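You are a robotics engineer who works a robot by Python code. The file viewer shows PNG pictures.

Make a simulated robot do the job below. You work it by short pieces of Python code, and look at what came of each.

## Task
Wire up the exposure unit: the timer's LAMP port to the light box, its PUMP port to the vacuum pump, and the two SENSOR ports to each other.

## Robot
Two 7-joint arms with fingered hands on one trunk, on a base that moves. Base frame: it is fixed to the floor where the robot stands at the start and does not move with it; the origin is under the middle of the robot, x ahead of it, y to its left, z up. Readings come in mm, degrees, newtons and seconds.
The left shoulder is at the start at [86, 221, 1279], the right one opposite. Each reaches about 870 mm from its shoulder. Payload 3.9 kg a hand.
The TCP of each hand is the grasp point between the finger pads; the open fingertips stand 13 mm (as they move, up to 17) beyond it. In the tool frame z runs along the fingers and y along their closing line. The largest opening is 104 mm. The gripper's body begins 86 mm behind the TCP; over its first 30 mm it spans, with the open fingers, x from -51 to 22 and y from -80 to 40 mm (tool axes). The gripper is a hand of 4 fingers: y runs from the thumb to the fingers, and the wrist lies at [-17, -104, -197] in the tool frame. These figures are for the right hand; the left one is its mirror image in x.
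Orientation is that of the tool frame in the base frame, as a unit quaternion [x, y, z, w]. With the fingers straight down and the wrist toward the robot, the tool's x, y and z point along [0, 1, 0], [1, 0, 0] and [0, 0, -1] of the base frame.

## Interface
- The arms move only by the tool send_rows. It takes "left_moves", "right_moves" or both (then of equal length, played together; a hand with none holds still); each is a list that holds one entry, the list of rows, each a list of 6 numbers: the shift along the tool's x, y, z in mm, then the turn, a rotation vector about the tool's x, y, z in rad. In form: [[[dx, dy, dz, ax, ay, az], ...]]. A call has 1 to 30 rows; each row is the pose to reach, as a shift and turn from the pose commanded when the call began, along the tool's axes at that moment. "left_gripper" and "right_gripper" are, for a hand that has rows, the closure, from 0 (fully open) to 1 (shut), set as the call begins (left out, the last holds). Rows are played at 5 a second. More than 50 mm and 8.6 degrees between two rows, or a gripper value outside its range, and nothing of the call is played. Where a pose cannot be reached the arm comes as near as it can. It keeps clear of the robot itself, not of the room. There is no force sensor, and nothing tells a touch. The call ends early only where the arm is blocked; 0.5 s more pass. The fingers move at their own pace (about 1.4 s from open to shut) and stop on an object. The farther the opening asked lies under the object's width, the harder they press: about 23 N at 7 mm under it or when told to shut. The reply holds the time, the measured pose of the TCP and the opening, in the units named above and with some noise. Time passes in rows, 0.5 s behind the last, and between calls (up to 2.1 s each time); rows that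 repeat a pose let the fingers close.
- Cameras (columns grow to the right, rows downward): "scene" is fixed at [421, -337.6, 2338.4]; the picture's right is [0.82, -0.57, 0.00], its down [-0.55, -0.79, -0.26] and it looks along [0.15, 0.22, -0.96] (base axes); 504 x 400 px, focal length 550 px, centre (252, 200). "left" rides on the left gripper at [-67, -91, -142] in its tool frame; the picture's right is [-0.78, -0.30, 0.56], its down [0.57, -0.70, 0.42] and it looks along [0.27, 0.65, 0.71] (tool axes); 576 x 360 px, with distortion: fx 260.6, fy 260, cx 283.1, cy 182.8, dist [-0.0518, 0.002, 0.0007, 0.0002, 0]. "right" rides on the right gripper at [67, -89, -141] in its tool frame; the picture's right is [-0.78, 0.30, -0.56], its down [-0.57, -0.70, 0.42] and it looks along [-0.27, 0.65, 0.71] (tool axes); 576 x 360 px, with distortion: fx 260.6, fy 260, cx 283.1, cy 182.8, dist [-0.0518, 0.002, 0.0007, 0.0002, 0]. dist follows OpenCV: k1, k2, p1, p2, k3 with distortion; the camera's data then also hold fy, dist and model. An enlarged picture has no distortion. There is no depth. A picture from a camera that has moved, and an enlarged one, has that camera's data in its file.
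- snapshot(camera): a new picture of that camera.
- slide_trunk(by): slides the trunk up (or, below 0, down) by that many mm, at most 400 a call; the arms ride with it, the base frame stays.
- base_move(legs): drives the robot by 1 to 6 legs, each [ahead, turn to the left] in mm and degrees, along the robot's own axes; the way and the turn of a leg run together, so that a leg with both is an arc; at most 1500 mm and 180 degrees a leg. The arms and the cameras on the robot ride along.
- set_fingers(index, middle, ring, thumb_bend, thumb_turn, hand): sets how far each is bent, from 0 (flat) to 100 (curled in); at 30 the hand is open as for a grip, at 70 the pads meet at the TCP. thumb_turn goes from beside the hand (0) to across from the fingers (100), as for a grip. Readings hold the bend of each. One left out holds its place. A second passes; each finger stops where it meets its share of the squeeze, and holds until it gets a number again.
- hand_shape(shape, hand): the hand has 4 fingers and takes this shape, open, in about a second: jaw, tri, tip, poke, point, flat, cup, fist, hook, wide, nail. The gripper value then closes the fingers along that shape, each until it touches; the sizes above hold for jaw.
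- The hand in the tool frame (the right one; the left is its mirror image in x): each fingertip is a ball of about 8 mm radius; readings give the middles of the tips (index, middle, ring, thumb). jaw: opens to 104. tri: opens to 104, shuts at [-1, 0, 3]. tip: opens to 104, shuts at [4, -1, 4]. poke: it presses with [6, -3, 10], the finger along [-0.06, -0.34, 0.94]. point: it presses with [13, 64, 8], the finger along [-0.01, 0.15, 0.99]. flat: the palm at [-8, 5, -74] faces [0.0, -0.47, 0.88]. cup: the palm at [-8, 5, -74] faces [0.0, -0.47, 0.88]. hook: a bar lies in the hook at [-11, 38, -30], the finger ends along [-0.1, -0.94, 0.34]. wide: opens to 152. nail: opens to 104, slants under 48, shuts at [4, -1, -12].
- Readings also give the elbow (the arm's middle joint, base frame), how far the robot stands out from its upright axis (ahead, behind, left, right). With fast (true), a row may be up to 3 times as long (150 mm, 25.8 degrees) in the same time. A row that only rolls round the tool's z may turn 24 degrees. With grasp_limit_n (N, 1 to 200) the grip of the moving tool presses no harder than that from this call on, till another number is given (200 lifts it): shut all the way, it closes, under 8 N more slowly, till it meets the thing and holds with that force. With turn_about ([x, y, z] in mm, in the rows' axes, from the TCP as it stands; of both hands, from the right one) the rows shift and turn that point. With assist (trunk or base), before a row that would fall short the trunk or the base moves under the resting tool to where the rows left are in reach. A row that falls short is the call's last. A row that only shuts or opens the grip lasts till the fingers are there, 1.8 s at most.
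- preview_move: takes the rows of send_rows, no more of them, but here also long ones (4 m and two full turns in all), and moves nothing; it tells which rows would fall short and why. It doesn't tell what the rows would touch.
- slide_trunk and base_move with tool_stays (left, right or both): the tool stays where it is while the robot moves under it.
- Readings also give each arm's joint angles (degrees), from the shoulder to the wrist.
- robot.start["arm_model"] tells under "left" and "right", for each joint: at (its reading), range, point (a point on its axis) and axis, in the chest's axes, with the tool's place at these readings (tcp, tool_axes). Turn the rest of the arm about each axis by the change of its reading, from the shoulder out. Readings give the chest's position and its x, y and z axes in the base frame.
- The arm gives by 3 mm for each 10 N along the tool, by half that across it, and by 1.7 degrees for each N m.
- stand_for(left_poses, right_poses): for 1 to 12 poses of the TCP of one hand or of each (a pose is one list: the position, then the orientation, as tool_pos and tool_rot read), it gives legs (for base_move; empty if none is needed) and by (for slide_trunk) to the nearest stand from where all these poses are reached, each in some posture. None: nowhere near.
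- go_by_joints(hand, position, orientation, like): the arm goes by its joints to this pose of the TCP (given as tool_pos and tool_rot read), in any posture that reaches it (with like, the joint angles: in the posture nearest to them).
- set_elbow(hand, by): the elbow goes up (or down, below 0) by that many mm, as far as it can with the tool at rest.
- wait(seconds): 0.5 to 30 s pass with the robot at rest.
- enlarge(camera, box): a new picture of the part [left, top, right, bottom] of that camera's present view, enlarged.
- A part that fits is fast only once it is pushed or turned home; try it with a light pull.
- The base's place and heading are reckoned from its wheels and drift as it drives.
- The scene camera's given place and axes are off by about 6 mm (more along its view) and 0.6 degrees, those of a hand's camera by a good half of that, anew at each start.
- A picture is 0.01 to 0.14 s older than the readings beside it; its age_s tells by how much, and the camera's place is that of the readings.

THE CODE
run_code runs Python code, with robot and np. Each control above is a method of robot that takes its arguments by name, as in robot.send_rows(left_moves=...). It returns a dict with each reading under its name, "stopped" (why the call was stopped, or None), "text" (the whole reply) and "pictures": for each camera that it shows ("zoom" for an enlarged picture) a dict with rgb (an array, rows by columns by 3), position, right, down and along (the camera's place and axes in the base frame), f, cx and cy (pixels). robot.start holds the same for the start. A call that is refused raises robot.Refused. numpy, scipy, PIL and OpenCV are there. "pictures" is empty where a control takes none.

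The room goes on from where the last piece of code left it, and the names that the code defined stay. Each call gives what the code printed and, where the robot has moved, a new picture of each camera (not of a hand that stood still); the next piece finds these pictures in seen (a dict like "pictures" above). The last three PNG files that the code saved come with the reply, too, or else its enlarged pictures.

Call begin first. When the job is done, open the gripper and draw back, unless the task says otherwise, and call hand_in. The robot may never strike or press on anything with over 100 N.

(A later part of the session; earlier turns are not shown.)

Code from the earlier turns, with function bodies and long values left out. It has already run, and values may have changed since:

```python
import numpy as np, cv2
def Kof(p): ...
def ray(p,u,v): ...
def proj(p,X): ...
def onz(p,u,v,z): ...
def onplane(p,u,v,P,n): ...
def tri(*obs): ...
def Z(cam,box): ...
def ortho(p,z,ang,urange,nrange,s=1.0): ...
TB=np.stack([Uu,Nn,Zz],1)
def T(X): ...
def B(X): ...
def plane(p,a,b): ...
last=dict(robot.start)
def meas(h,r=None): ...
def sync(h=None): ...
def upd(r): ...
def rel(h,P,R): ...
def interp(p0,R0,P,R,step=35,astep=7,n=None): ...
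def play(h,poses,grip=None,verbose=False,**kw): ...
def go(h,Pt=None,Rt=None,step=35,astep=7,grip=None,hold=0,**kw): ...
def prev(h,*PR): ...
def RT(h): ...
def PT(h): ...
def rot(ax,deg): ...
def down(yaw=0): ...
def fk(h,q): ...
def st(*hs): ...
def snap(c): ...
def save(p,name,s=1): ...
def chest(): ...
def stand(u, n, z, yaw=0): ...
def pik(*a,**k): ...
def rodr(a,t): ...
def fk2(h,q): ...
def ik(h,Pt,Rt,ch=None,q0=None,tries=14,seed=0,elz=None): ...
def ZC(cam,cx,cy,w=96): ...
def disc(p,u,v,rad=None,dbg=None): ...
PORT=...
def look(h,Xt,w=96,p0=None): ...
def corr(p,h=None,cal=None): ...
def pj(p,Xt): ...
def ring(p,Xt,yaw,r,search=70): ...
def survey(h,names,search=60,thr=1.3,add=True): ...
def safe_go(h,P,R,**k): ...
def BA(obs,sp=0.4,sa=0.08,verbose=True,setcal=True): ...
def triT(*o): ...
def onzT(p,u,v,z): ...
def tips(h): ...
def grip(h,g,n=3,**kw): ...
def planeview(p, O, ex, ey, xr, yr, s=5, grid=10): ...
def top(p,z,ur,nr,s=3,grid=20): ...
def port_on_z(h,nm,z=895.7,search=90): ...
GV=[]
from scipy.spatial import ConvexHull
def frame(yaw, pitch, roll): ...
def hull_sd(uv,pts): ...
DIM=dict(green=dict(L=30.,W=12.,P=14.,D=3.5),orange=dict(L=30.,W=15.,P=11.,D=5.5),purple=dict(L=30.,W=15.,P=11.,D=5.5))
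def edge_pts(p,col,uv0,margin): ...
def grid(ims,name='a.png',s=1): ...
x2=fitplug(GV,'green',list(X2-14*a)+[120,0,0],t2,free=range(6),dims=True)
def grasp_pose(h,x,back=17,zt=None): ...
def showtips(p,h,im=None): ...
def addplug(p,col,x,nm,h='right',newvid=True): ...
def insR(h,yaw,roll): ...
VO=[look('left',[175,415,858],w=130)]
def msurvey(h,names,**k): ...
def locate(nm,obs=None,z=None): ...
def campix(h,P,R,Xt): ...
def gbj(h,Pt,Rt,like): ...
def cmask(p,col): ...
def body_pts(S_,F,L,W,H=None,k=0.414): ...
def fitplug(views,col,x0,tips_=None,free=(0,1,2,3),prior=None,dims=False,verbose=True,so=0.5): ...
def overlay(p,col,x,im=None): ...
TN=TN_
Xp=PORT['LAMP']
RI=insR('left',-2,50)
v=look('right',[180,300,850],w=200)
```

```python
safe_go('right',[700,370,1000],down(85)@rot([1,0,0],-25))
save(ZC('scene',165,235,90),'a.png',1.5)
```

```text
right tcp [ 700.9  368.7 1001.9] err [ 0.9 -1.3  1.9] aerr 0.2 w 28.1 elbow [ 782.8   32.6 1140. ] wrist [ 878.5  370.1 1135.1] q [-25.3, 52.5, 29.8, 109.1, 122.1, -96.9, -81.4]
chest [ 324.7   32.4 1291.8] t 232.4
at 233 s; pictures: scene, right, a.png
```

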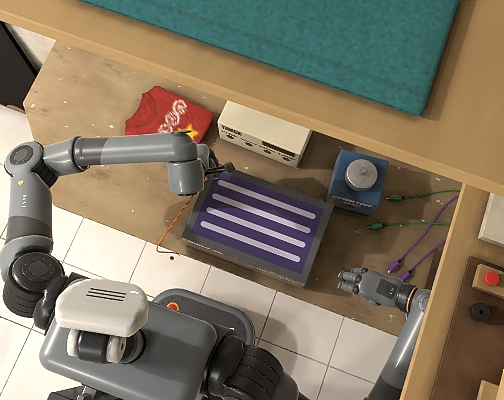

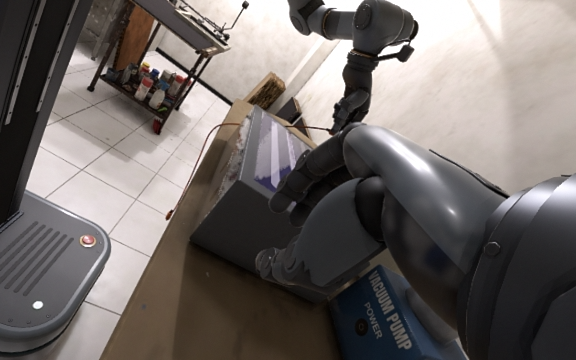

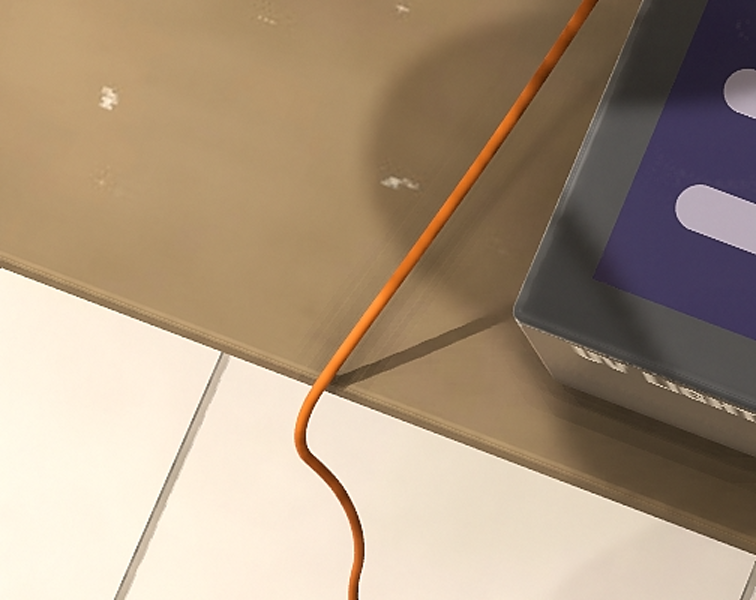

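```python
RH=rot('z',35)@rot('u',35)@down(0)
print(prev('left',([230,600,1200],RH),([170,690,1380],RH),([150,720,1450],RH)))
pik('left',[150,720,1450],RH,q0=last['left_joint angles'],tries=1);
```

```text
every row is in reach
left fingertips at the last pose, as now bent (base frame): [[690.0, 291.0, 1453.0], [671.0, 296.0, 1452.0], [636.0, 256.0, 1500.0], [676.0, 275.0, 1441.0]]
  margin 32 [ 131.   53.  -99.   75. -118.   83. -104.] elbow [  13.  302. 1522.]
at 236 s; pictures: scene
```

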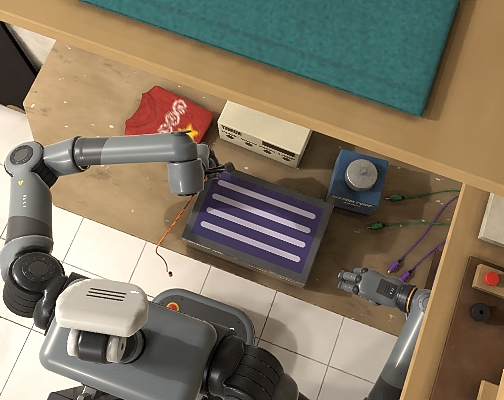

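```python
go('left',[230,600,1200],RH,step=15); go('left',[180,670,1330],RH,step=10); st('left')
save(ZC('scene',165,215,130),'a.png',1.5); save(ZC('right',215,135,150),'b.png')
```

```text
left tcp [ 178.3  669.9 1330.8] err [-1.7 -0.1  0.8] aerr 0.2 w 0.0 elbow [  -8.6  321.6 1493.2] wrist [ 278.7  494.9 1430.3] q [122.9, 55.9, -95.9, 97.4, -125.8, 92.6, -85.4]
chest [ 324.8   32.7 1292.3] t 245.9
at 247 s; pictures: scene, left, a.png, b.png
```

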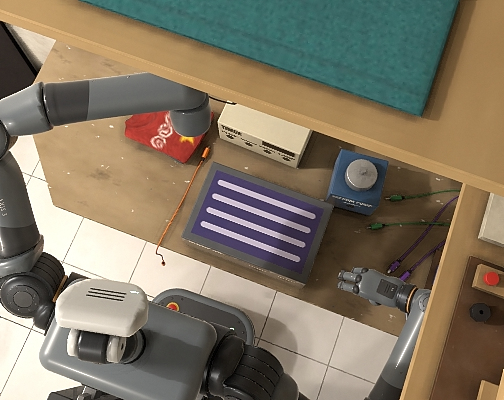

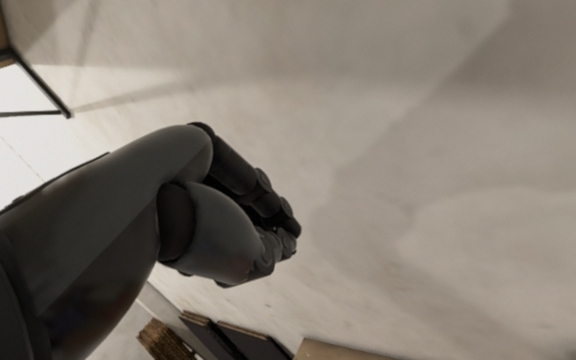

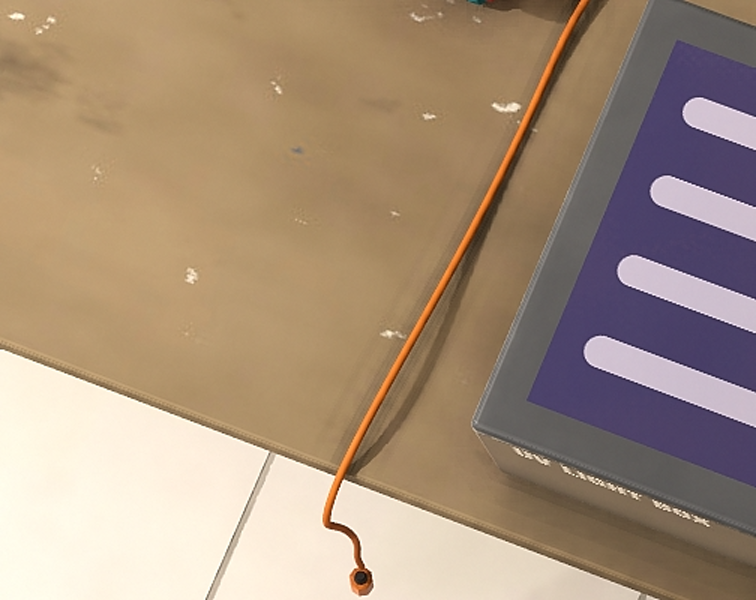

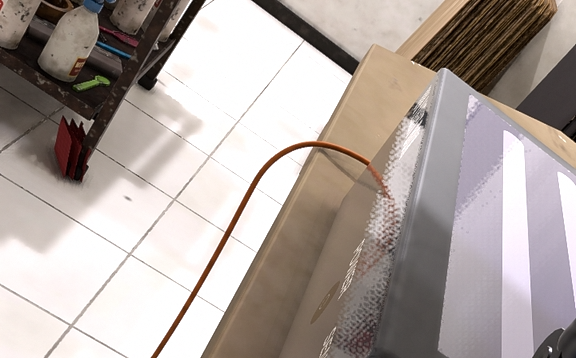

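```python
go('left',[190,560,1100],down(20),step=35,grip=0.7); st('left')
safe_go('left',[150,560,1000],down(30),hold=1)
v=look('left',[205,620,857],w=200); save(v,'a.png',1.5)
v0=snap('left'); v0['cam']='left'; save(top(v0,857,(60,340),(480,740),3),'b.png')
```

```text
left tcp [ 187.9  559.5 1101.6] err [-2.1 -0.5  1.6] aerr 0.3 w 32.0 elbow [ -78.2  316.2 1419.6] wrist [ 209.2  453.  1296.7] q [104.1, 67.4, -97.8, 114.4, -111.6, 71.8, -87.1]
chest [ 324.5   32.9 1291.5] t 251.9
left tcp [149.4 559.8 999.5] err [-0.6 -0.2 -0.5] aerr 0.2 w 32.0 elbow [ -75.6  338.3 1380.6] wrist [ 187.8  460.  1196.9] q [94.6, 62.9, -103.8, 111.2, -122.6, 70.0, -72.7]
chest [ 325.5   33.4 1293.6] t 253.8
at 256 s; pictures: scene, left, a.png, b.png
```

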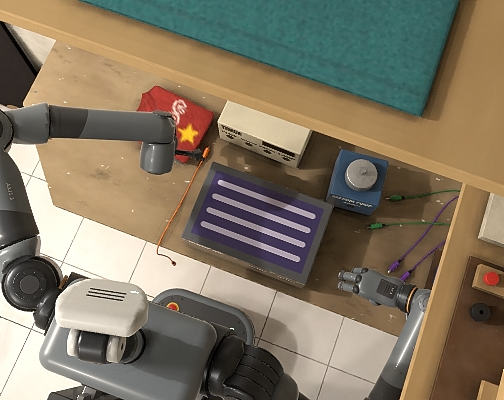

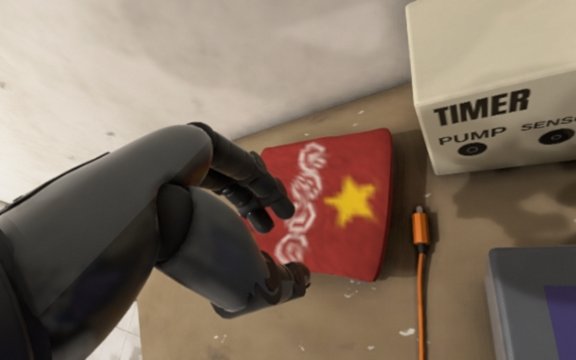

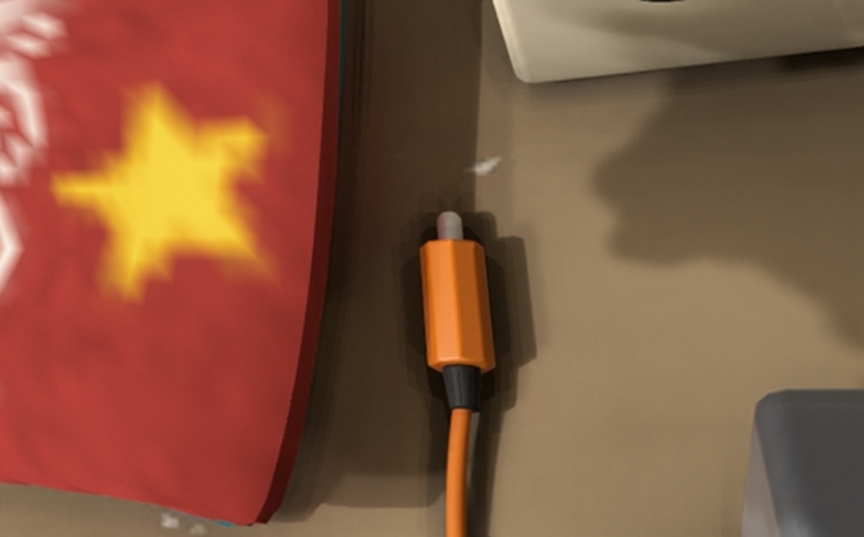

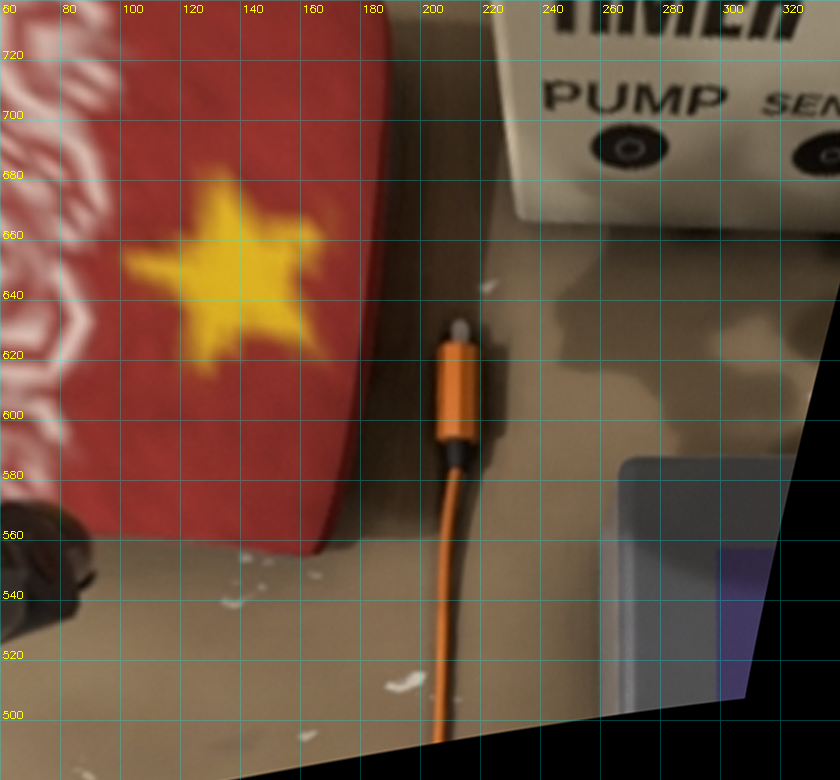

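```python
oA=fitplug([v],'orange',np.r_[213,626,857,0,0,0],free=(0,1,3))
Rs=down(90)
print(prev('left',([255,616,1000],Rs),([255,616,865],Rs),([278,616,865],Rs)).split('\n')[0])
go('left',[255,616,1000],Rs,grip=0.0); st('left')
go('left',[255,616,905],Rs,step=15,hold=1); st('left'); tips('left')
v=look('left',[205,620,865],w=200); save(showtips(v,'left'),'a.png',1.5)
```

```text
orange S [213.3 623.6 857. ] ypr [-1.1  0.   0. ] dims  tip [213.5 632.8 857. ] [124] off 
every row is in reach
left tcp [254.2 614.7 999.7] err [-0.8 -1.3 -0.3] aerr 0.5 w 102.7 elbow [  96.8  407.4 1310.3] wrist [ 358.7  598.1 1197. ] q [89.9, 23.2, -93.4, 58.6, -101.3, 102.3, -40.3]
chest [ 325.4   33.6 1293.6] t 258.5
left tcp [254.2 616.5 905.3] err [-0.8  0.5  0.3] aerr 0.5 w 102.7 elbow [ 125.   405.1 1256. ] wrist [ 358.9  599.3 1101.4] q [81.8, 14.9, -97.0, 47.2, -104.9, 94.5, -41.0]
chest [ 325.6   34.  1293.6] t 260.3
tri 102.7 [31.0, 30.0, 95.0, 30.0, 98.0] [[-11.3, 57.1, 2.9], [10.7, 59.5, 4.5], [29.5, -6.1, -53.9], [-0.4, -60.2, 1.0]]
at 260 s; pictures: scene, left, a.png
```

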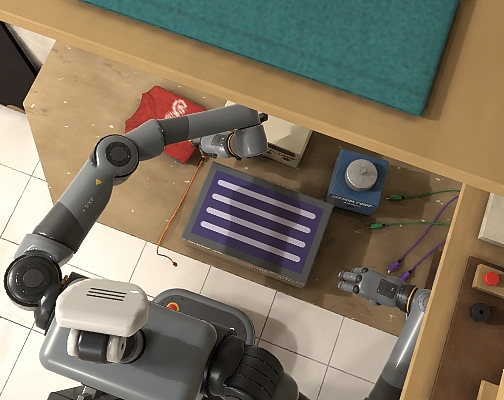

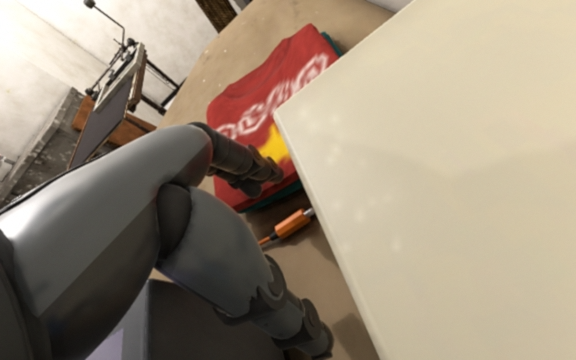

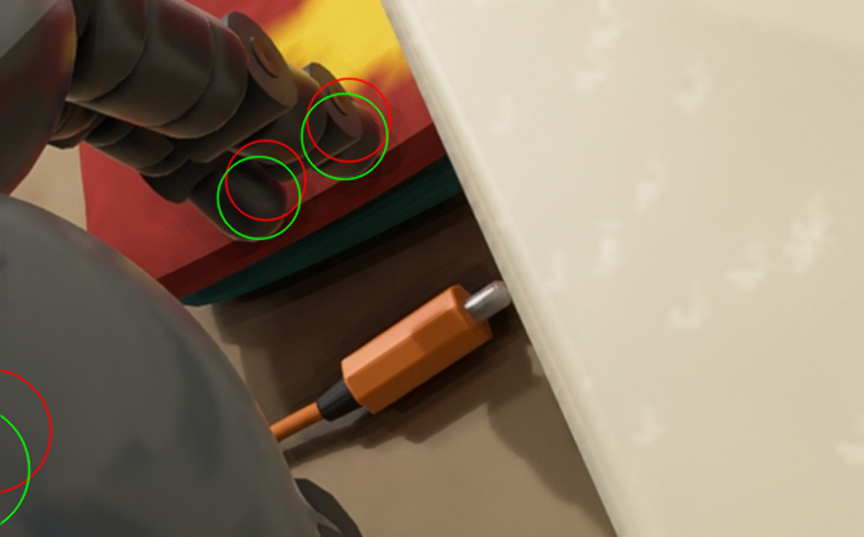

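```python
go('left',[254,614,880],Rs,step=8); go('left',[254,614,864],Rs,step=4,hold=1); st('left'); tips('left')
i1=look('left',[213,610,860],w=200)
go('left',[281,615,864],Rs,step=4,hold=1); st('left'); tips('left')
go('left',[276,612,880],Rs,step=5); go('left',[250,590,990],Rs,step=25); st('left')
i2=look('left',[230,610,860],w=160); grid([i1,i2])
```

```text
left tcp [251.9 613.6 861.6] err [-2.1 -0.4 -2.4] aerr 0.5 w 102.7 elbow [ 137.6  396.  1231.8] wrist [ 356.7  596.8 1060.1] q [77.9, 10.8, -98.4, 40.7, -106.5, 91.0, -41.9]
chest [ 325.5   33.7 1293.6] t 262.5
tri 102.7 [32.0, 30.0, 95.0, 30.0, 98.0] [[-12.3, 55.5, 4.7], [10.9, 59.8, 3.1], [29.5, -6.1, -53.9], [-0.4, -60.2, 1.0]]
left tcp [279.6 615.2 863.4] err [-1.4  0.2 -0.6] aerr 0.6 w 102.7 elbow [ 169.1  388.7 1220.9] wrist [ 385.1  597.8 1060.9] q [78.0, 4.5, -97.7, 33.0, -106.4, 91.6, -43.7]
chest [ 325.7   33.7 1293.6] t 264.3
tri 102.7 [32.0, 30.0, 95.0, 30.0, 98.0] [[-12.3, 55.5, 4.7], [10.9, 59.8, 3.1], [29.5, -6.1, -53.9], [-0.4, -60.2, 1.0]]
left tcp [248.3 589.3 990. ] err [-1.7 -0.7  0. ] aerr 0.1 w 102.7 elbow [  80.2  408.9 1309.7] wrist [ 352.5  571.6 1186.5] q [89.2, 26.6, -94.4, 66.8, -100.5, 101.8, -34.6]
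chest [ 325.4   33.5 1293.6] t 267.0
at 267 s; pictures: scene, left, a.png
```

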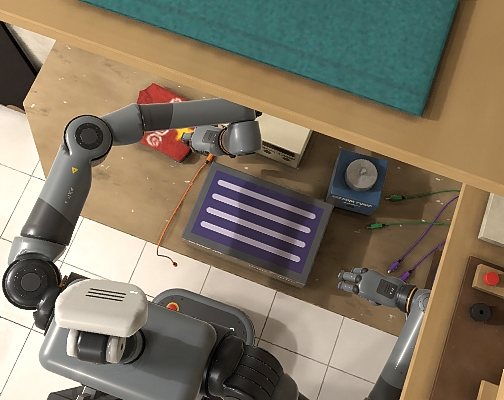

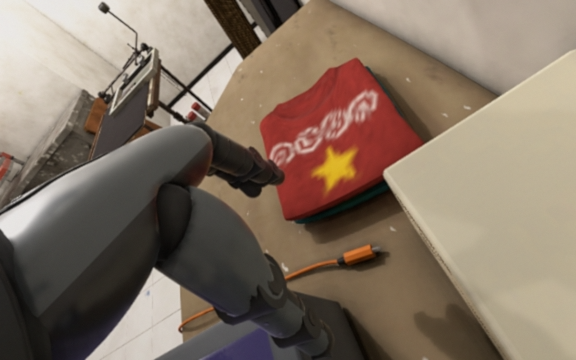

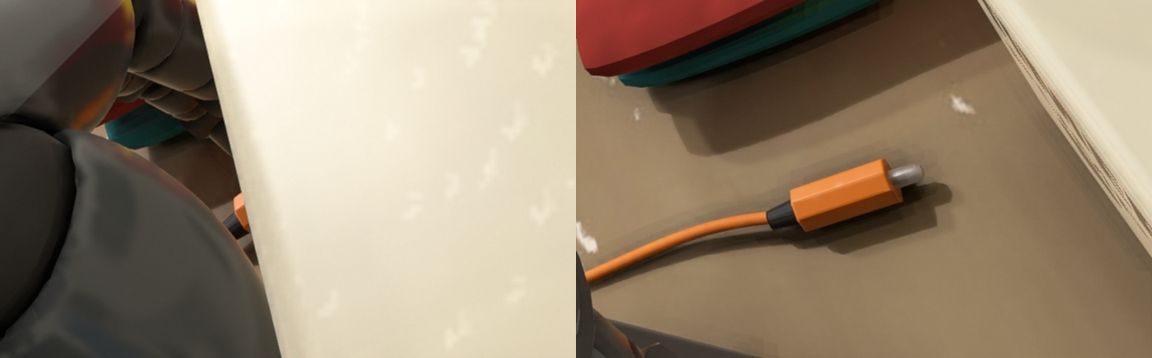

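```python
def body_pts(S_,F,L,W,H=None,k=0.5):
    a,b=W/2,(H or W*0.866)/2
    yz=np.array([[a,0.01],[a*k,b],[-a*k,b],[-a,0.01],[-a,-0.01],[-a*k,-b],[a*k,-b],[a,-0.01]])
    ring_=yz[:,:1]*F[:,1]+yz[:,1:]*F[:,2]
    return np.vstack([S_+ring_,S_+ring_-L*F[:,0]])
for c in DIM: DIM[c].update(W=14.,H=12.1,k=0.5)
fitplug(VO,'orange',np.r_[200.8,425,857,-109,0,0],free=(0,1,3,5),dims=True)
xg=fitplug([GV[i] for i in (0,1,2,4,5,7)],'green',np.r_[x2[:2],857,x2[3],0,0],free=(0,1,3,5),dims=True)
S0=onzT(i2,892-576,180,857); print(S0)
oA=fitplug([i2],'orange',np.r_[S0,-15,0,0],free=(0,1,3))
grid([overlay(i2,'orange',oA),overlay(GV[4],'green',xg)])
```

```text
orange S [201.  425.1 857. ] ypr [-108.7    0.     4.6] dims [30.5, 14.34, 9.2, 8.69, 0.47] tip [209.7 422.2 857. ] [176, 207, 219, 182] off [-0.   0.2  0.1 -0.4 -0.1  1.3 -0.8 -0.7]
green S [722.4 571.7 857. ] ypr [119.    0.    0.2] dims [29.98, 13.69, 13.8, 8.87, 0.76] tip [710.3 565.  857. ] [243, 161, 195, 195, 177, 169] off [ 0.5  0.2 -0.4  0.8  0.  -0.3  0.8  0.  -1.1 -0.4  0.2 -1. ]
[235.6 617.8 857. ]
orange S [235.3 617.9 857. ] ypr [-11.6   0.    0. ] dims  tip [237.1 626.9 857. ] [139] off
at 267 s; pictures: a.png
```

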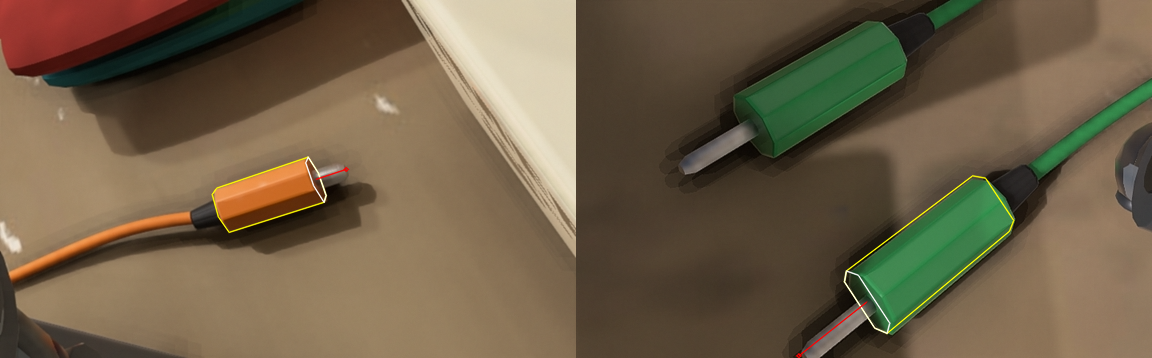

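```python
def body_pts(S_,F,L,W,H=None,k=0.414):
    H=H or W; a,b=W/2,H/2
    yz=np.array([[a,b*0.3],[a*k,b],[-a*k,b],[-a,b*0.3],[-a,-b*0.3],[-a*k,-b],[a*k,-b],[a,-b*0.3]])
    ring_=yz[:,:1]*F[:,1]+yz[:,1:]*F[:,2]
    return np.vstack([S_+ring_,S_+ring_-L*F[:,0]])
for c in DIM: DIM[c].update(W=13.8,H=11.,k=0.45,L=30.2)
Rg=down(84); a=frame(oA[3],0,0)[:,0]; P=oA[:3]-12*a; P[2]=860
grip('left',0.72,n=6); tips('left')
go('left',P+[0,0,50],Rg); go('left',P+[0,0,12],Rg,step=8); go('left',P+[0,0,3],Rg,step=3,hold=1); st('left')
go('left',P,Rg,step=1.5,hold=1); st('left')
go('left',P-[0,0,2],Rg,step=1.5,hold=1); st('left'); tips('left')
grip('left',1.0,n=8,grasp_limit_n=8); st('left'); tips('left')
i1=look('left',PT('left'),w=130); save(i1,'a.png')
```

```text
tri 29.5 [59.0, 59.0, 95.0, 59.0, 100.0] [[-8.6, 22.0, 3.9], [11.2, 23.5, 4.0], [29.5, -6.1, -53.9], [-0.2, -22.7, 3.5]]
left tcp [230.8 605.6 863.2] err [-2.1 -0.5  0.2] aerr 0.1 w 29.6 elbow [ 105.6  400.1 1240.6] wrist [ 333.3  577.4 1060.3] q [78.7, 18.0, -100.2, 52.6, -108.2, 88.1, -41.3]
chest [ 325.7   33.5 1293.7] t 273.1
left tcp [231.  606.  862.6] err [-1.9 -0.2  2.6] aerr 0.4 w 27.9 elbow [ 101.8  402.1 1240. ] wrist [ 333.1  577.5 1060.4] q [78.7, 18.0, -100.1, 52.5, -108.2, 87.9, -41.3]
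chest [ 325.6   32.8 1292.9] t 274.1
left tcp [230.7 606.  862.2] err [-2.1 -0.1  4.2] aerr 0.3 w 30.1 elbow [ 102.8  401.9 1244.5] wrist [ 332.3  578.8 1059.9] q [78.5, 17.8, -100.1, 52.0, -108.3, 87.8, -41.5]
chest [ 325.4   33.1 1293.6] t 274.8
tri 30.1 [59.0, 59.0, 95.0, 58.0, 100.0] [[-8.6, 22.0, 3.9], [11.2, 21.8, 4.4], [29.5, -6.1, -53.9], [-0.2, -22.7, 3.5]]
left tcp [236.  606.4 863.7] err [3.1 0.3 5.7] aerr 0.6 w 4.6 elbow [ 103.8  401.9 1242.3] wrist [ 335.8  577.  1061.9] q [78.6, 17.8, -99.9, 52.3, -108.1, 87.6, -41.4]
chest [ 326.8   32.2 1294. ] t 276.9
tri 4.6 [70.0, 70.0, 99.0, 65.0, 100.0] [[-7.2, 8.0, 3.6], [11.4, 7.5, 3.8], [30.4, -8.2, -60.1], [-0.3, -18.1, 4.2]]
at 277 s; pictures: scene, left, a.png
```

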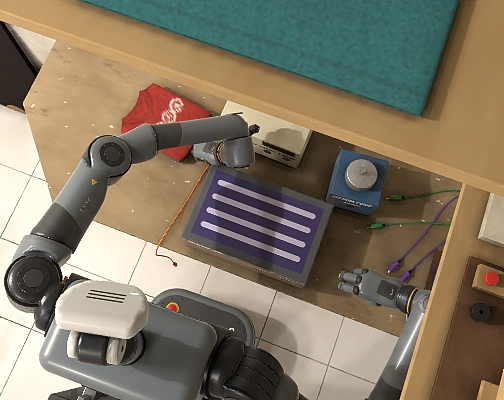

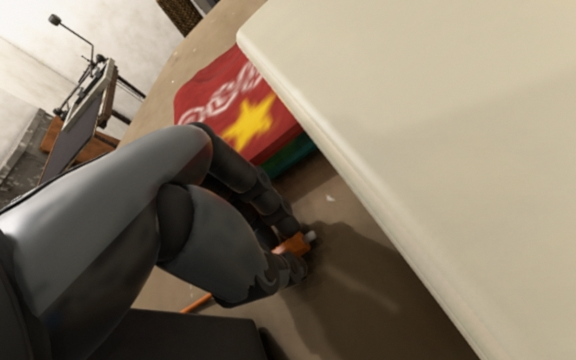

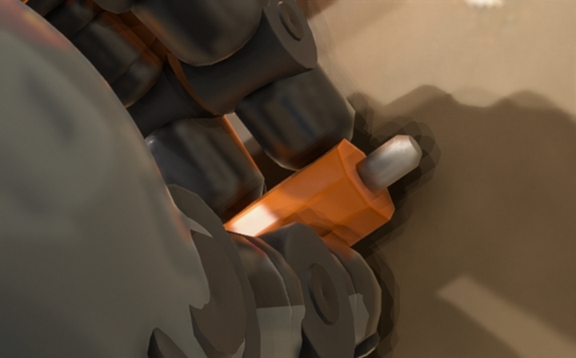

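```python
go('left',P+[0,0,4.5],Rg,step=3,hold=2); st('left'); tips('left')
go('left',P+[1,17,5],Rg,step=4,hold=1); st('left'); tips('left')
go('left',P+[1,17,3.5],Rg,step=4)
grip('left',0.72,n=5)
go('left',[232,600,930],Rg,step=15)
upd(robot.hand_shape(shape='nail',hand='left')); upd(robot.wait(seconds=2)); tips('left')
for g in (0.55,0.7,0.77,0.87,1.0,0.77):
    grip('left',g,n=6); tips('left')
i1=look('left',[235,620,857],w=150); i2=look('left',PT('left'),w=150); grid([i1,showtips(i2,'left')])
```

```text
left tcp [230.1 606.1 863.6] err [-2.8 -0.  -0.9] aerr 0.2 w 4.7 elbow [ 101.   400.4 1243.4] wrist [ 332.2  577.4 1060.4] q [78.8, 18.1, -100.3, 52.9, -108.1, 88.4, -41.3]
chest [ 324.8   34.3 1293.4] t 278.1
tri 4.7 [70.0, 70.0, 100.0, 65.0, 100.0] [[-8.2, 8.9, 4.0], [11.4, 7.5, 3.8], [29.8, -4.7, -64.2], [-0.1, -17.7, 4.2]]
left tcp [232.2 622.3 864.7] err [-1.7 -0.9 -0.3] aerr 0.2 w 5.0 elbow [ 119.2  401.6 1236.9] wrist [ 334.1  595.4 1061.1] q [78.6, 15.4, -99.8, 46.4, -108.1, 87.8, -45.1]
chest [ 324.8   34.4 1293.5] t 279.4
tri 5.0 [70.0, 70.0, 100.0, 65.0, 100.0] [[-8.2, 8.9, 4.0], [11.4, 7.5, 3.8], [30.1, -3.5, -64.8], [0.2, -16.6, 2.8]]
nail 97.1 [31.0, 93.0, 95.0, 34.0, 98.0] [[-11.7, 57.4, 2.9], [10.5, -3.2, -46.2], [29.8, -7.0, -53.6], [0.0, -59.9, 1.0]]
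nail 46.2 [62.0, 93.0, 95.0, 40.0, 100.0] [[-10.3, 29.9, -11.8], [11.0, -4.1, -45.1], [29.8, -7.0, -53.6], [-0.3, -32.0, -11.9]]
nail 31.0 [70.0, 93.0, 95.0, 50.0, 100.0] [[-8.8, 21.6, -11.6], [11.5, -4.0, -45.8], [29.8, -7.0, -53.6], [0.3, -24.2, -13.4]]
nail 24.5 [72.0, 93.0, 95.0, 50.0, 100.0] [[-9.1, 18.4, -11.9], [11.5, -4.0, -45.8], [29.8, -7.0, -53.6], [-0.8, -21.1, -12.8]]
nail 14.0 [73.0, 93.0, 95.0, 50.0, 100.0] [[-7.7, 14.7, -12.2], [11.5, -4.0, -45.8], [29.8, -7.0, -53.6], [-1.2, -15.8, -12.8]]
nail 0.0 [77.0, 100.0, 100.0, 55.0, 100.0] [[-7.5, 2.1, -11.6], [10.9, -3.3, -56.2], [30.3, -6.3, -63.5], [0.3, -7.3, -14.4]]
nail 23.2 [72.0, 93.0, 95.0, 50.0, 100.0] [[-8.8, 18.5, -11.5], [11.2, -4.4, -45.4], [29.6, -7.3, -54.0], [0.0, -21.1, -12.1]]
at 300 s; pictures: scene, left, a.png
```

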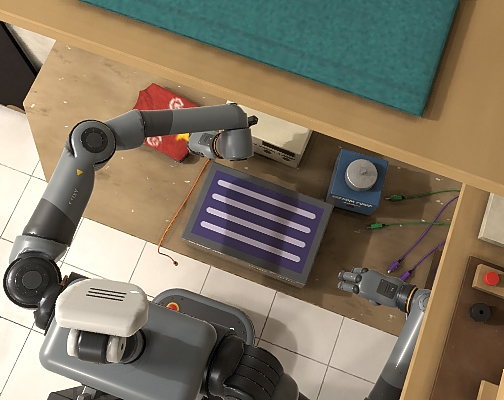

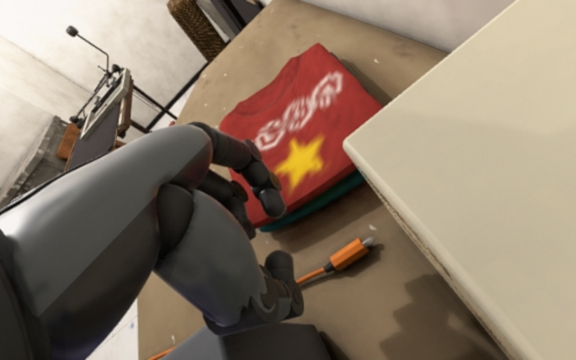

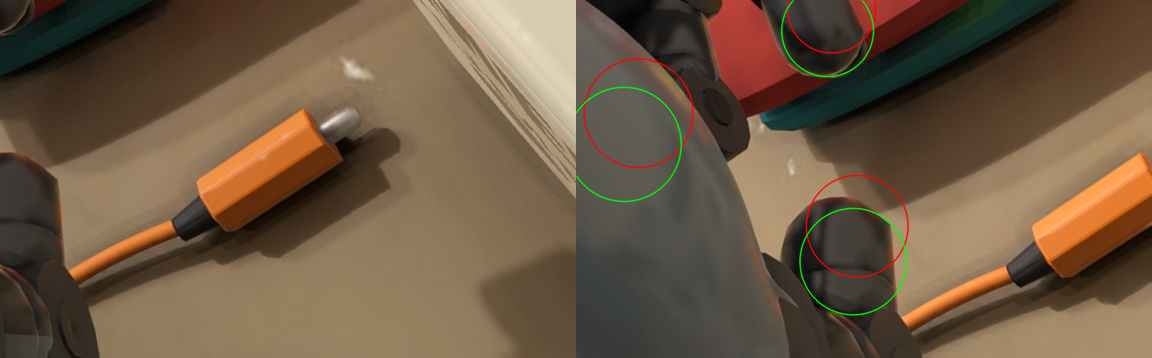

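```python
safe_go('right',[760,420,980],down(30)@rot([1,0,0],-15))
Pq,Rq=[800,470,925],down(5)@rot([1,0,0],-35)
print(campix('right',Pq,Rq,[815,470,857]))
Pq=[860,450,900]; print(campix('right',Pq,Rq,[815,470,857]))
if safe_go('right',Pq,Rq,hold=1):
    v=look('right',[828,468,857],w=110); save(v,'a.png',2)
```

```text
right tcp [760.  419.5 980.6] err [ 0.  -0.5  0.6] aerr 0.3 w 28.1 elbow [ 753.   -44.3 1149. ] wrist [ 850.9  296.4 1144.2] q [-40.9, 45.1, 33.3, 125.6, 90.5, -55.2, -42.0]
chest [ 325.4   33.9 1292.1] t 302.3
(array([241., 309.]), array([747., 310., 989.]))
(array([200., 228.]), array([807., 290., 964.]))
right tcp [860.6 450.  901.1] err [ 0.6 -0.   1.1] aerr 0.3 w 28.1 elbow [ 685.7  -19.8 1066.4] wrist [ 895.4  254.3 1002.7] q [-30.7, 26.5, 33.8, 104.4, 96.8, -39.0, -63.2]
chest [ 325.3   33.6 1292.1] t 303.8
at 304 s; pictures: scene, right, a.png
```

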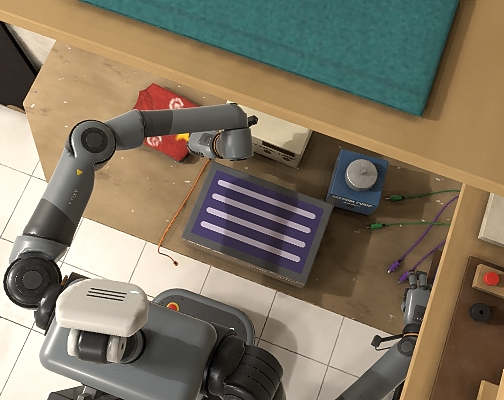

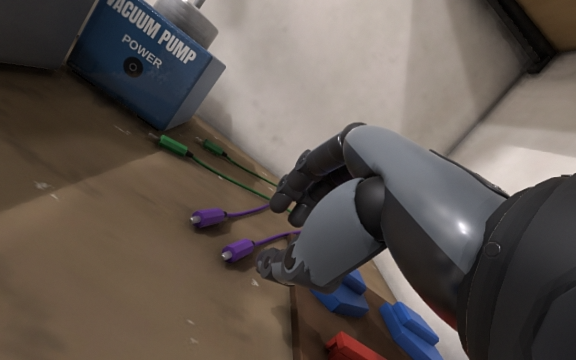

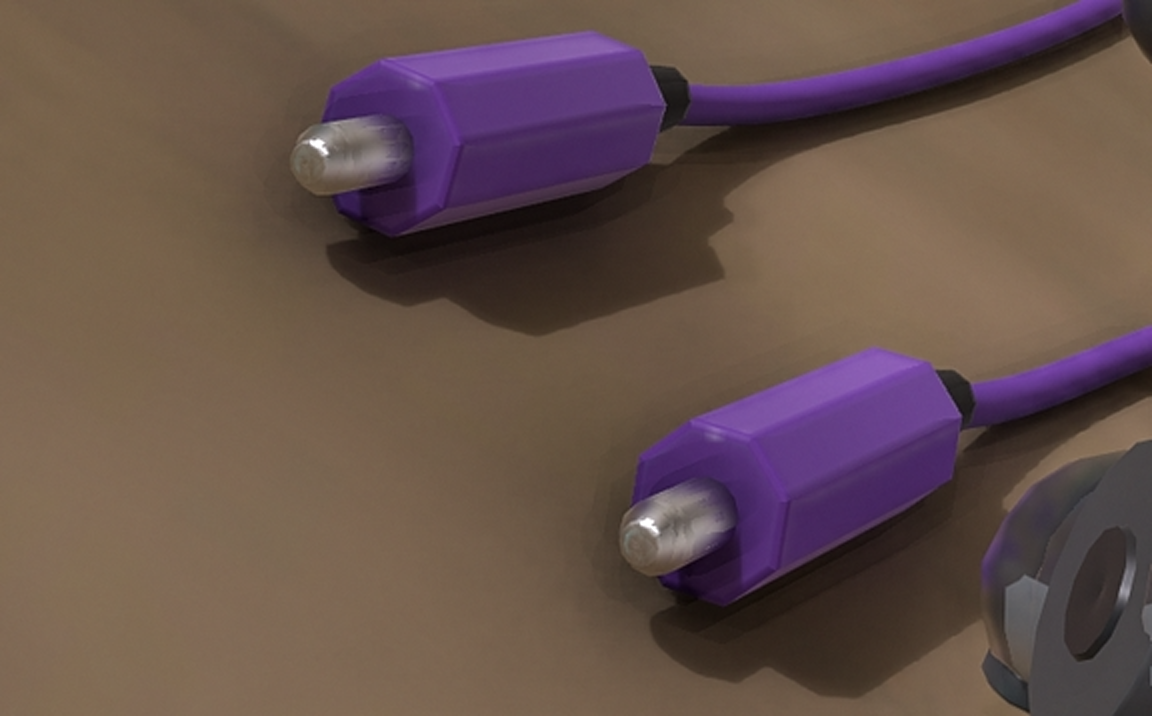

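```python
S1=onzT(v,386/2,148/2,857); S2=onzT(v,706/2,510/2,857); print(S1,S2)
ims=[]
for S_,yw in ((S1,150),(S2,152)):
    F=frame(yw,0,0); ims.append(planeview(v,S_,F[:,1],[0,0,-1],(-12,12),(-12,12),24,2))
save(np.hstack(ims),'a.png')
p1=fitplug([v],'purple',np.r_[S1,150,0,0],free=(0,1,3)); p2=fitplug([v],'purple',np.r_[S2,150,0,0],free=(0,1,3))
```

```text
[807.1 477.  857. ] [841.8 460.  857. ]
purple S [806.9 477.1 857. ] ypr [155.1   0.    0. ] dims  tip [803.  468.7 857. ] [240] off 
purple S [842.  459.5 857. ] ypr [154.5   0.    0. ] dims  tip [838.1 451.2 857. ] [234] off
at 304 s; pictures: a.png
```

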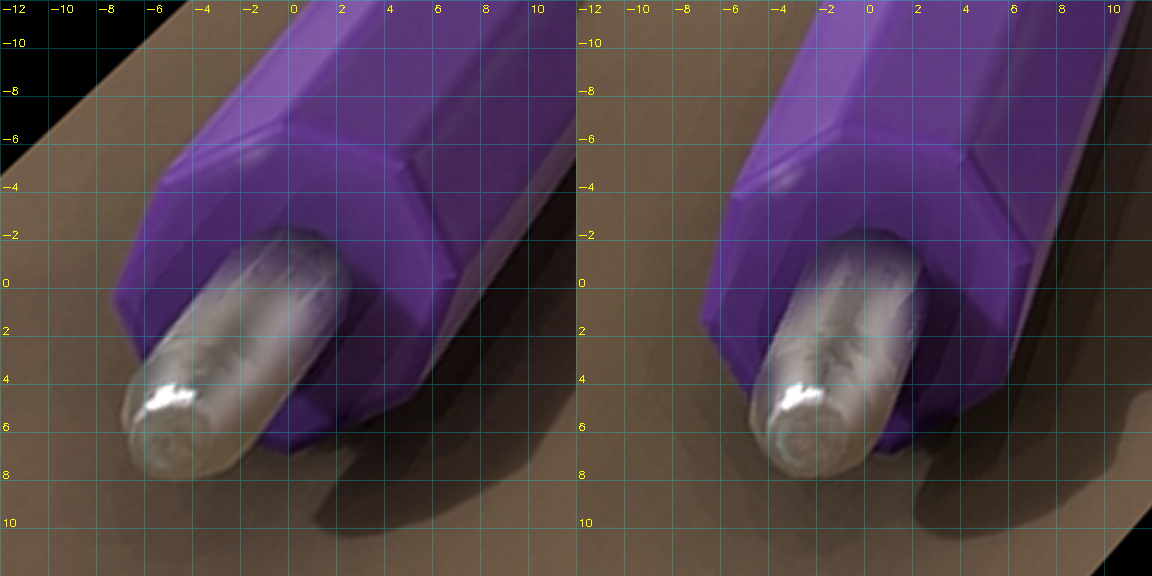

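```python
def body_pts(S_,F,L,W,H=None,k=None):
    th=np.radians(22.5*np.arange(16)); r=W/2
    ring_=r*(np.cos(th)[:,None]*F[:,1]+np.sin(th)[:,None]*F[:,2])
    return np.vstack([S_+ring_,S_+ring_-L*F[:,0]])
def overlay(p,col,x,im=None):
    im=p['rgb'].copy() if im is None else im; F=frame(*x[3:6]); d=DIM[col]
    pc=corr(p); uv=proj(pc,body_pts(x[:3],F,d['L'],d['W'])@TB.T)
    I=lambda a:(a*8).astype(np.int32)
    cv2.polylines(im,[I(uv[ConvexHull(uv).vertices])],True,(255,255,0),1,cv2.LINE_AA,3)
    cv2.polylines(im,[I(uv[:16])],True,(255,255,255),1,cv2.LINE_AA,3)
    a=proj(pc,np.array([x[:3],x[:3]+d['P']*F[:,0]])@TB.T); cv2.line(im,tuple(I(a[0])),tuple(I(a[1])),(255,0,0),1,cv2.LINE_AA,3); cv2.circle(im,tuple(I(a[1])),16,(255,0,0),1,cv2.LINE_AA,3)
    return im
for c in DIM: DIM[c].update(W=13.7,L=30.1)
DIM['green']['W']=13.3
go('right',[820,450,960],down(20)@rot([1,0,0],-25))
safe_go('right',[640,560,1045],down(75)@rot([1,0,0],-20))
upd(robot.hand_shape(shape='tri',hand='left')); upd(robot.wait(seconds=2)); grip('left',0.73,n=8); tips('left')
v=look('left',[235,620,857],w=130)
oA=fitplug([v],'orange',np.r_[236,634,857,-8,0,0],free=(0,1,3)); save(overlay(v,'orange',oA),'a.png')
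```

```text
right tcp [ 639.9  558.2 1046.2] err [-0.1 -1.8  1.2] aerr 0.1 w 28.1 elbow [ 789.6  185.  1150.5] wrist [ 805.   533.3 1195.8] q [9.5, 57.6, 6.2, 97.9, 110.4, -82.2, -61.9]
chest [ 326.1   34.  1292.1] t 307.1
tri 28.1 [59.0, 59.0, 95.0, 59.0, 100.0] [[-8.6, 21.7, 4.7], [11.5, 22.4, 4.4], [29.6, -7.3, -54.0], [-0.2, -23.0, 2.9]]
orange S [232.9 633.  857. ] ypr [-3.1  0.   0. ] dims  tip [233.4 642.2 857. ] [193] off
at 313 s; pictures: scene, right, left, a.png
```

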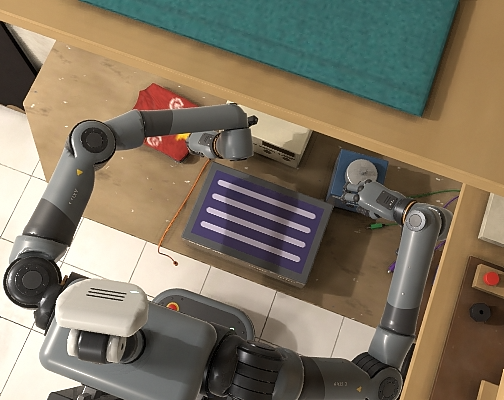

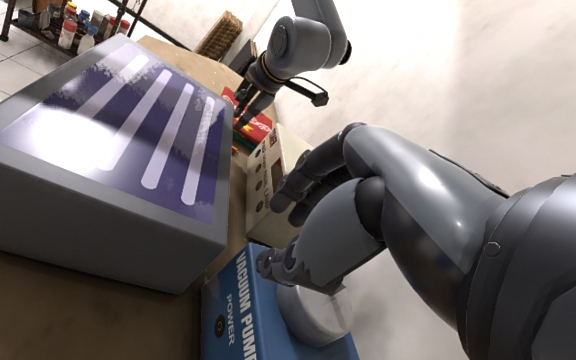

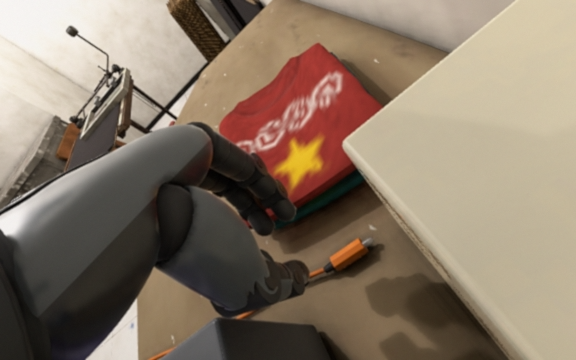

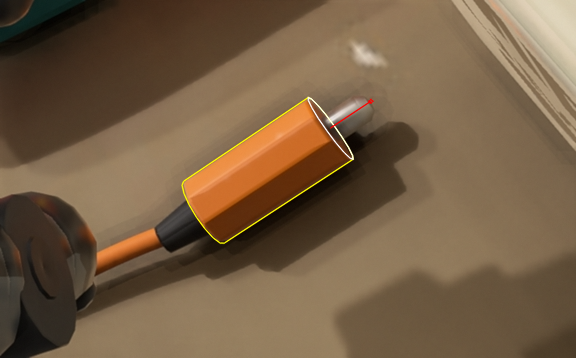

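```python
def goc(h,P,R,tol=0.8,it=2,axes=(1,1,1),**k):
    go(h,P,R,**k)
    for i in range(it):
        e=(np.array(P)-T(meas(h)[0]))*np.array(axes)
        if np.linalg.norm(e)<tol: break
        go(h,PT(h)+0.8*e,R,hold=1)
P,R=grasp_pose('left',oA,back=18.5); R=R@rot([1,0,0],2); P[2]=861.8
go('left',P+[0,0,40],R); goc('left',P+[0,0,8],R,step=8,hold=1); st('left')
go('left',PT('left')*[1,1,0]+[0,0,P[2]],R,step=2,hold=1); st('left')
grip('left',1.0,n=8,grasp_limit_n=8); st('left'); tips('left')
i1=look('left',PT('left'),w=110)
go('left',PT('left')+[0,0,30],R,step=6,hold=1); st('left'); tips('left')
i2=look('left',PT('left'),w=110)
upd(robot.wait(seconds=10)); tips('left')
i3=look('left',PT('left'),w=110); i4=look('right',PT('left'))
grid([i1,i2,i3,i4])
```

```text
left tcp [232.6 614.4 871.1] err [-1.5  0.1  0.8] aerr 0.5 w 28.1 elbow [ 108.6  403.5 1242.7] wrist [ 330.3  591.5 1070.1] q [78.9, 17.7, -99.0, 49.8, -106.1, 88.5, -41.9]
chest [ 324.6   33.7 1293.5] t 316.1
left tcp [233.2 614.6 863.2] err [-0.9  0.2  1.4] aerr 0.5 w 28.2 elbow [ 110.8  398.7 1240.8] wrist [ 330.2  591.9 1064.1] q [78.3, 17.0, -99.2, 48.5, -106.4, 87.9, -42.0]
chest [ 325.4   33.1 1293.3] t 317.4
left tcp [231.9 614.2 862.4] err [-2.2 -0.2  0.6] aerr 0.4 w 10.2 elbow [ 110.8  398.7 1240.8] wrist [ 329.9  591.9 1062.9] q [78.2, 17.0, -99.2, 48.5, -106.4, 87.8, -42.0]
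chest [ 325.2   33.5 1293.2] t 319.8
tri 10.2 [68.0, 68.0, 100.0, 65.0, 100.0] [[-7.5, 11.4, 3.6], [11.2, 11.0, 4.5], [29.8, -5.5, -64.1], [-0.3, -14.8, 2.6]]
left tcp [232.  612.7 891.3] err [-2.1 -1.7 -0.5] aerr 0.4 w 10.2 elbow [  97.   405.9 1259. ] wrist [ 330.2  591.  1089.9] q [80.9, 20.2, -98.5, 53.8, -105.2, 90.2, -41.1]
chest [ 325.1   34.3 1292.3] t 321.2
tri 10.2 [68.0, 68.0, 100.0, 66.0, 100.0] [[-7.5, 11.4, 3.6], [11.2, 11.0, 4.5], [29.8, -5.5, -64.1], [-0.3, -14.8, 2.6]]
tri 8.5 [67.0, 67.0, 100.0, 66.0, 100.0] [[-8.5, 12.4, 4.1], [11.2, 11.0, 4.5], [29.8, -5.5, -64.1], [-0.3, -14.8, 2.6]]
at 331 s; pictures: scene, left, a.png
```

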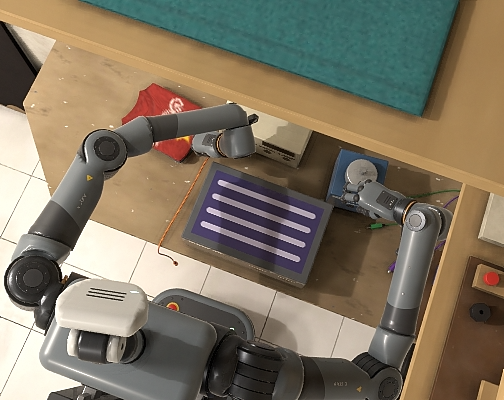

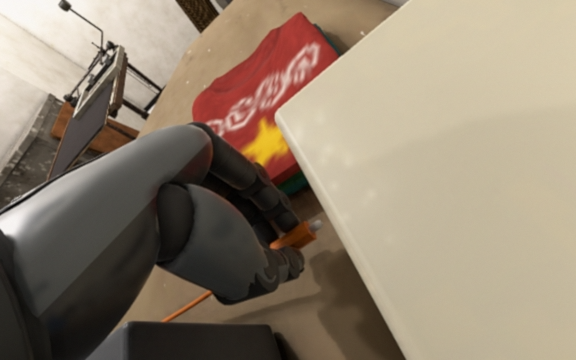

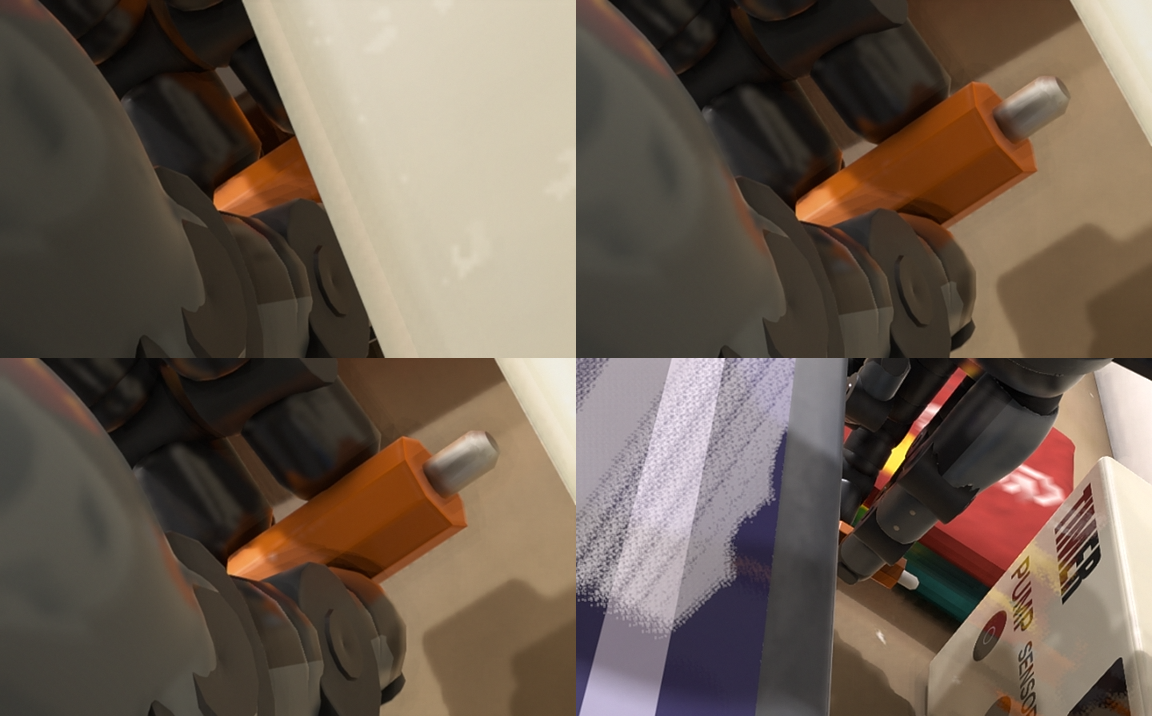

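```python
ZP=898.6
for n in TN: PORT[n][2]=ZP
msurvey('right',TN,search=25,thr=2.5)
go('left',[240,585,1025],down(80),step=25)
RI=insR('left',-2,50)
go('left',[438,600,1020],RI,step=25,hold=1); st('left'); tips('left')
i1=look('left',PT('left')+[0,15,0],w=110); i2=look('right',PT('left')+[0,10,0])
grid([i1,i2])
```

```text
right ['PUMP d(-3.2,-6.6) s3.6 r3.50', 'SENSOR d(-2.8,-6.4) s2.3 r2.50', 'PEDAL d(-3.2,-7.4) s3.4 r2.50', 'LAMP d(-3.2,-7.2) s3.4 r3.50']
left tcp [ 437.   599.5 1020.6] err [-1.  -0.5  0.6] aerr 0.3 w 8.3 elbow [  64.8  404.3 1265. ] wrist [ 352.7  586.2 1226.5] q [78.7, 26.4, -76.0, 65.3, -86.3, 72.4, -41.9]
chest [ 325.2   34.6 1292.3] t 335.3
tri 8.3 [67.0, 67.0, 100.0, 65.0, 100.0] [[-7.7, 11.3, 4.6], [10.8, 10.9, 4.0], [30.0, -4.1, -64.1], [0.2, -13.5, 1.4]]
at 336 s; pictures: scene, left, a.png
```

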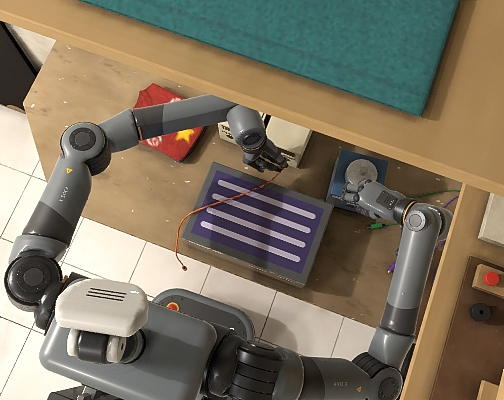

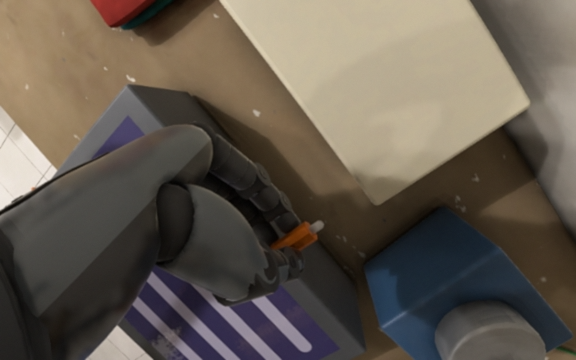

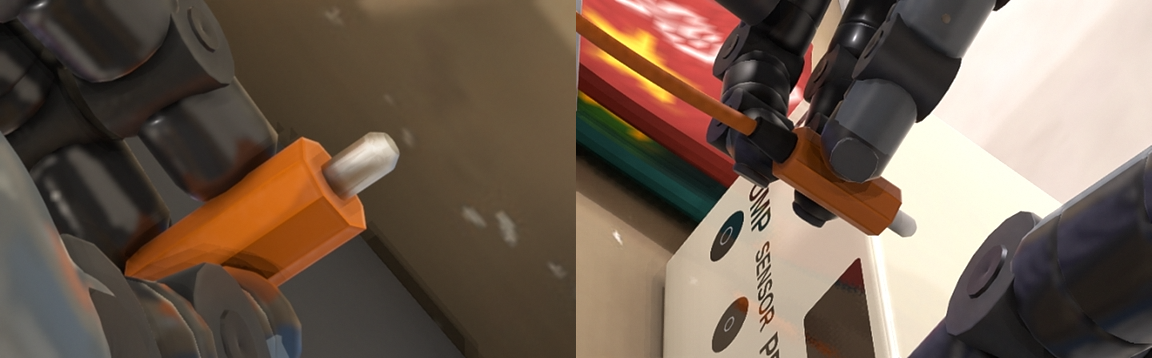

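```python
def inhand(h,col,views,tp,x0=None):
    pr,Rr_=meas(h); pt=T(pr); Rt=TB.T@Rr_; sg=1 if h=='right' else -1
    a=sg*Rt[:,0]
    if x0 is None: x0=np.r_[pt+19*a+5*Rt[:,2],np.degrees(np.arctan2(-a[0],a[1])),np.degrees(np.arcsin(a[2])),0]
    x=fitplug(views,col,x0,tp,free=(0,1,2,3,4),so=0.7)
    ax=frame(*x[3:6])[:,0]; tip=x[:3]+DIM[col]['P']*ax
    print(' in tool: tip',Rt.T@(tip-pt),'shoulder',Rt.T@(x[:3]-pt),'axis',np.round(Rt.T@ax,3).tolist())
    return x,Rt.T@(tip-pt),Rt.T@ax
print(triT((i1,391,141),(i2,338,229)))
x,tipT,axT=inhand('left','orange',[i1,i2],[(391,141),(338,229)])
grid([overlay(i1,'orange',x),overlay(i2,'orange',x)],s=1)
```

```text
(array([ 442.3,  627.6, 1018.1]), array([0.1, 0.1]))
orange S [ 442.2  618.5 1019. ] ypr [-0.8  0.4  0. ] dims  tip [ 442.4  627.7 1019.1] [335, 170] off [-0.  -0.3 -0.8  0.4]
 in tool: tip [-28.4  -1.6   4.2] shoulder [-19.2  -1.7   4.4] axis [-1.0, 0.007, -0.026]
at 336 s; pictures: a.png
```

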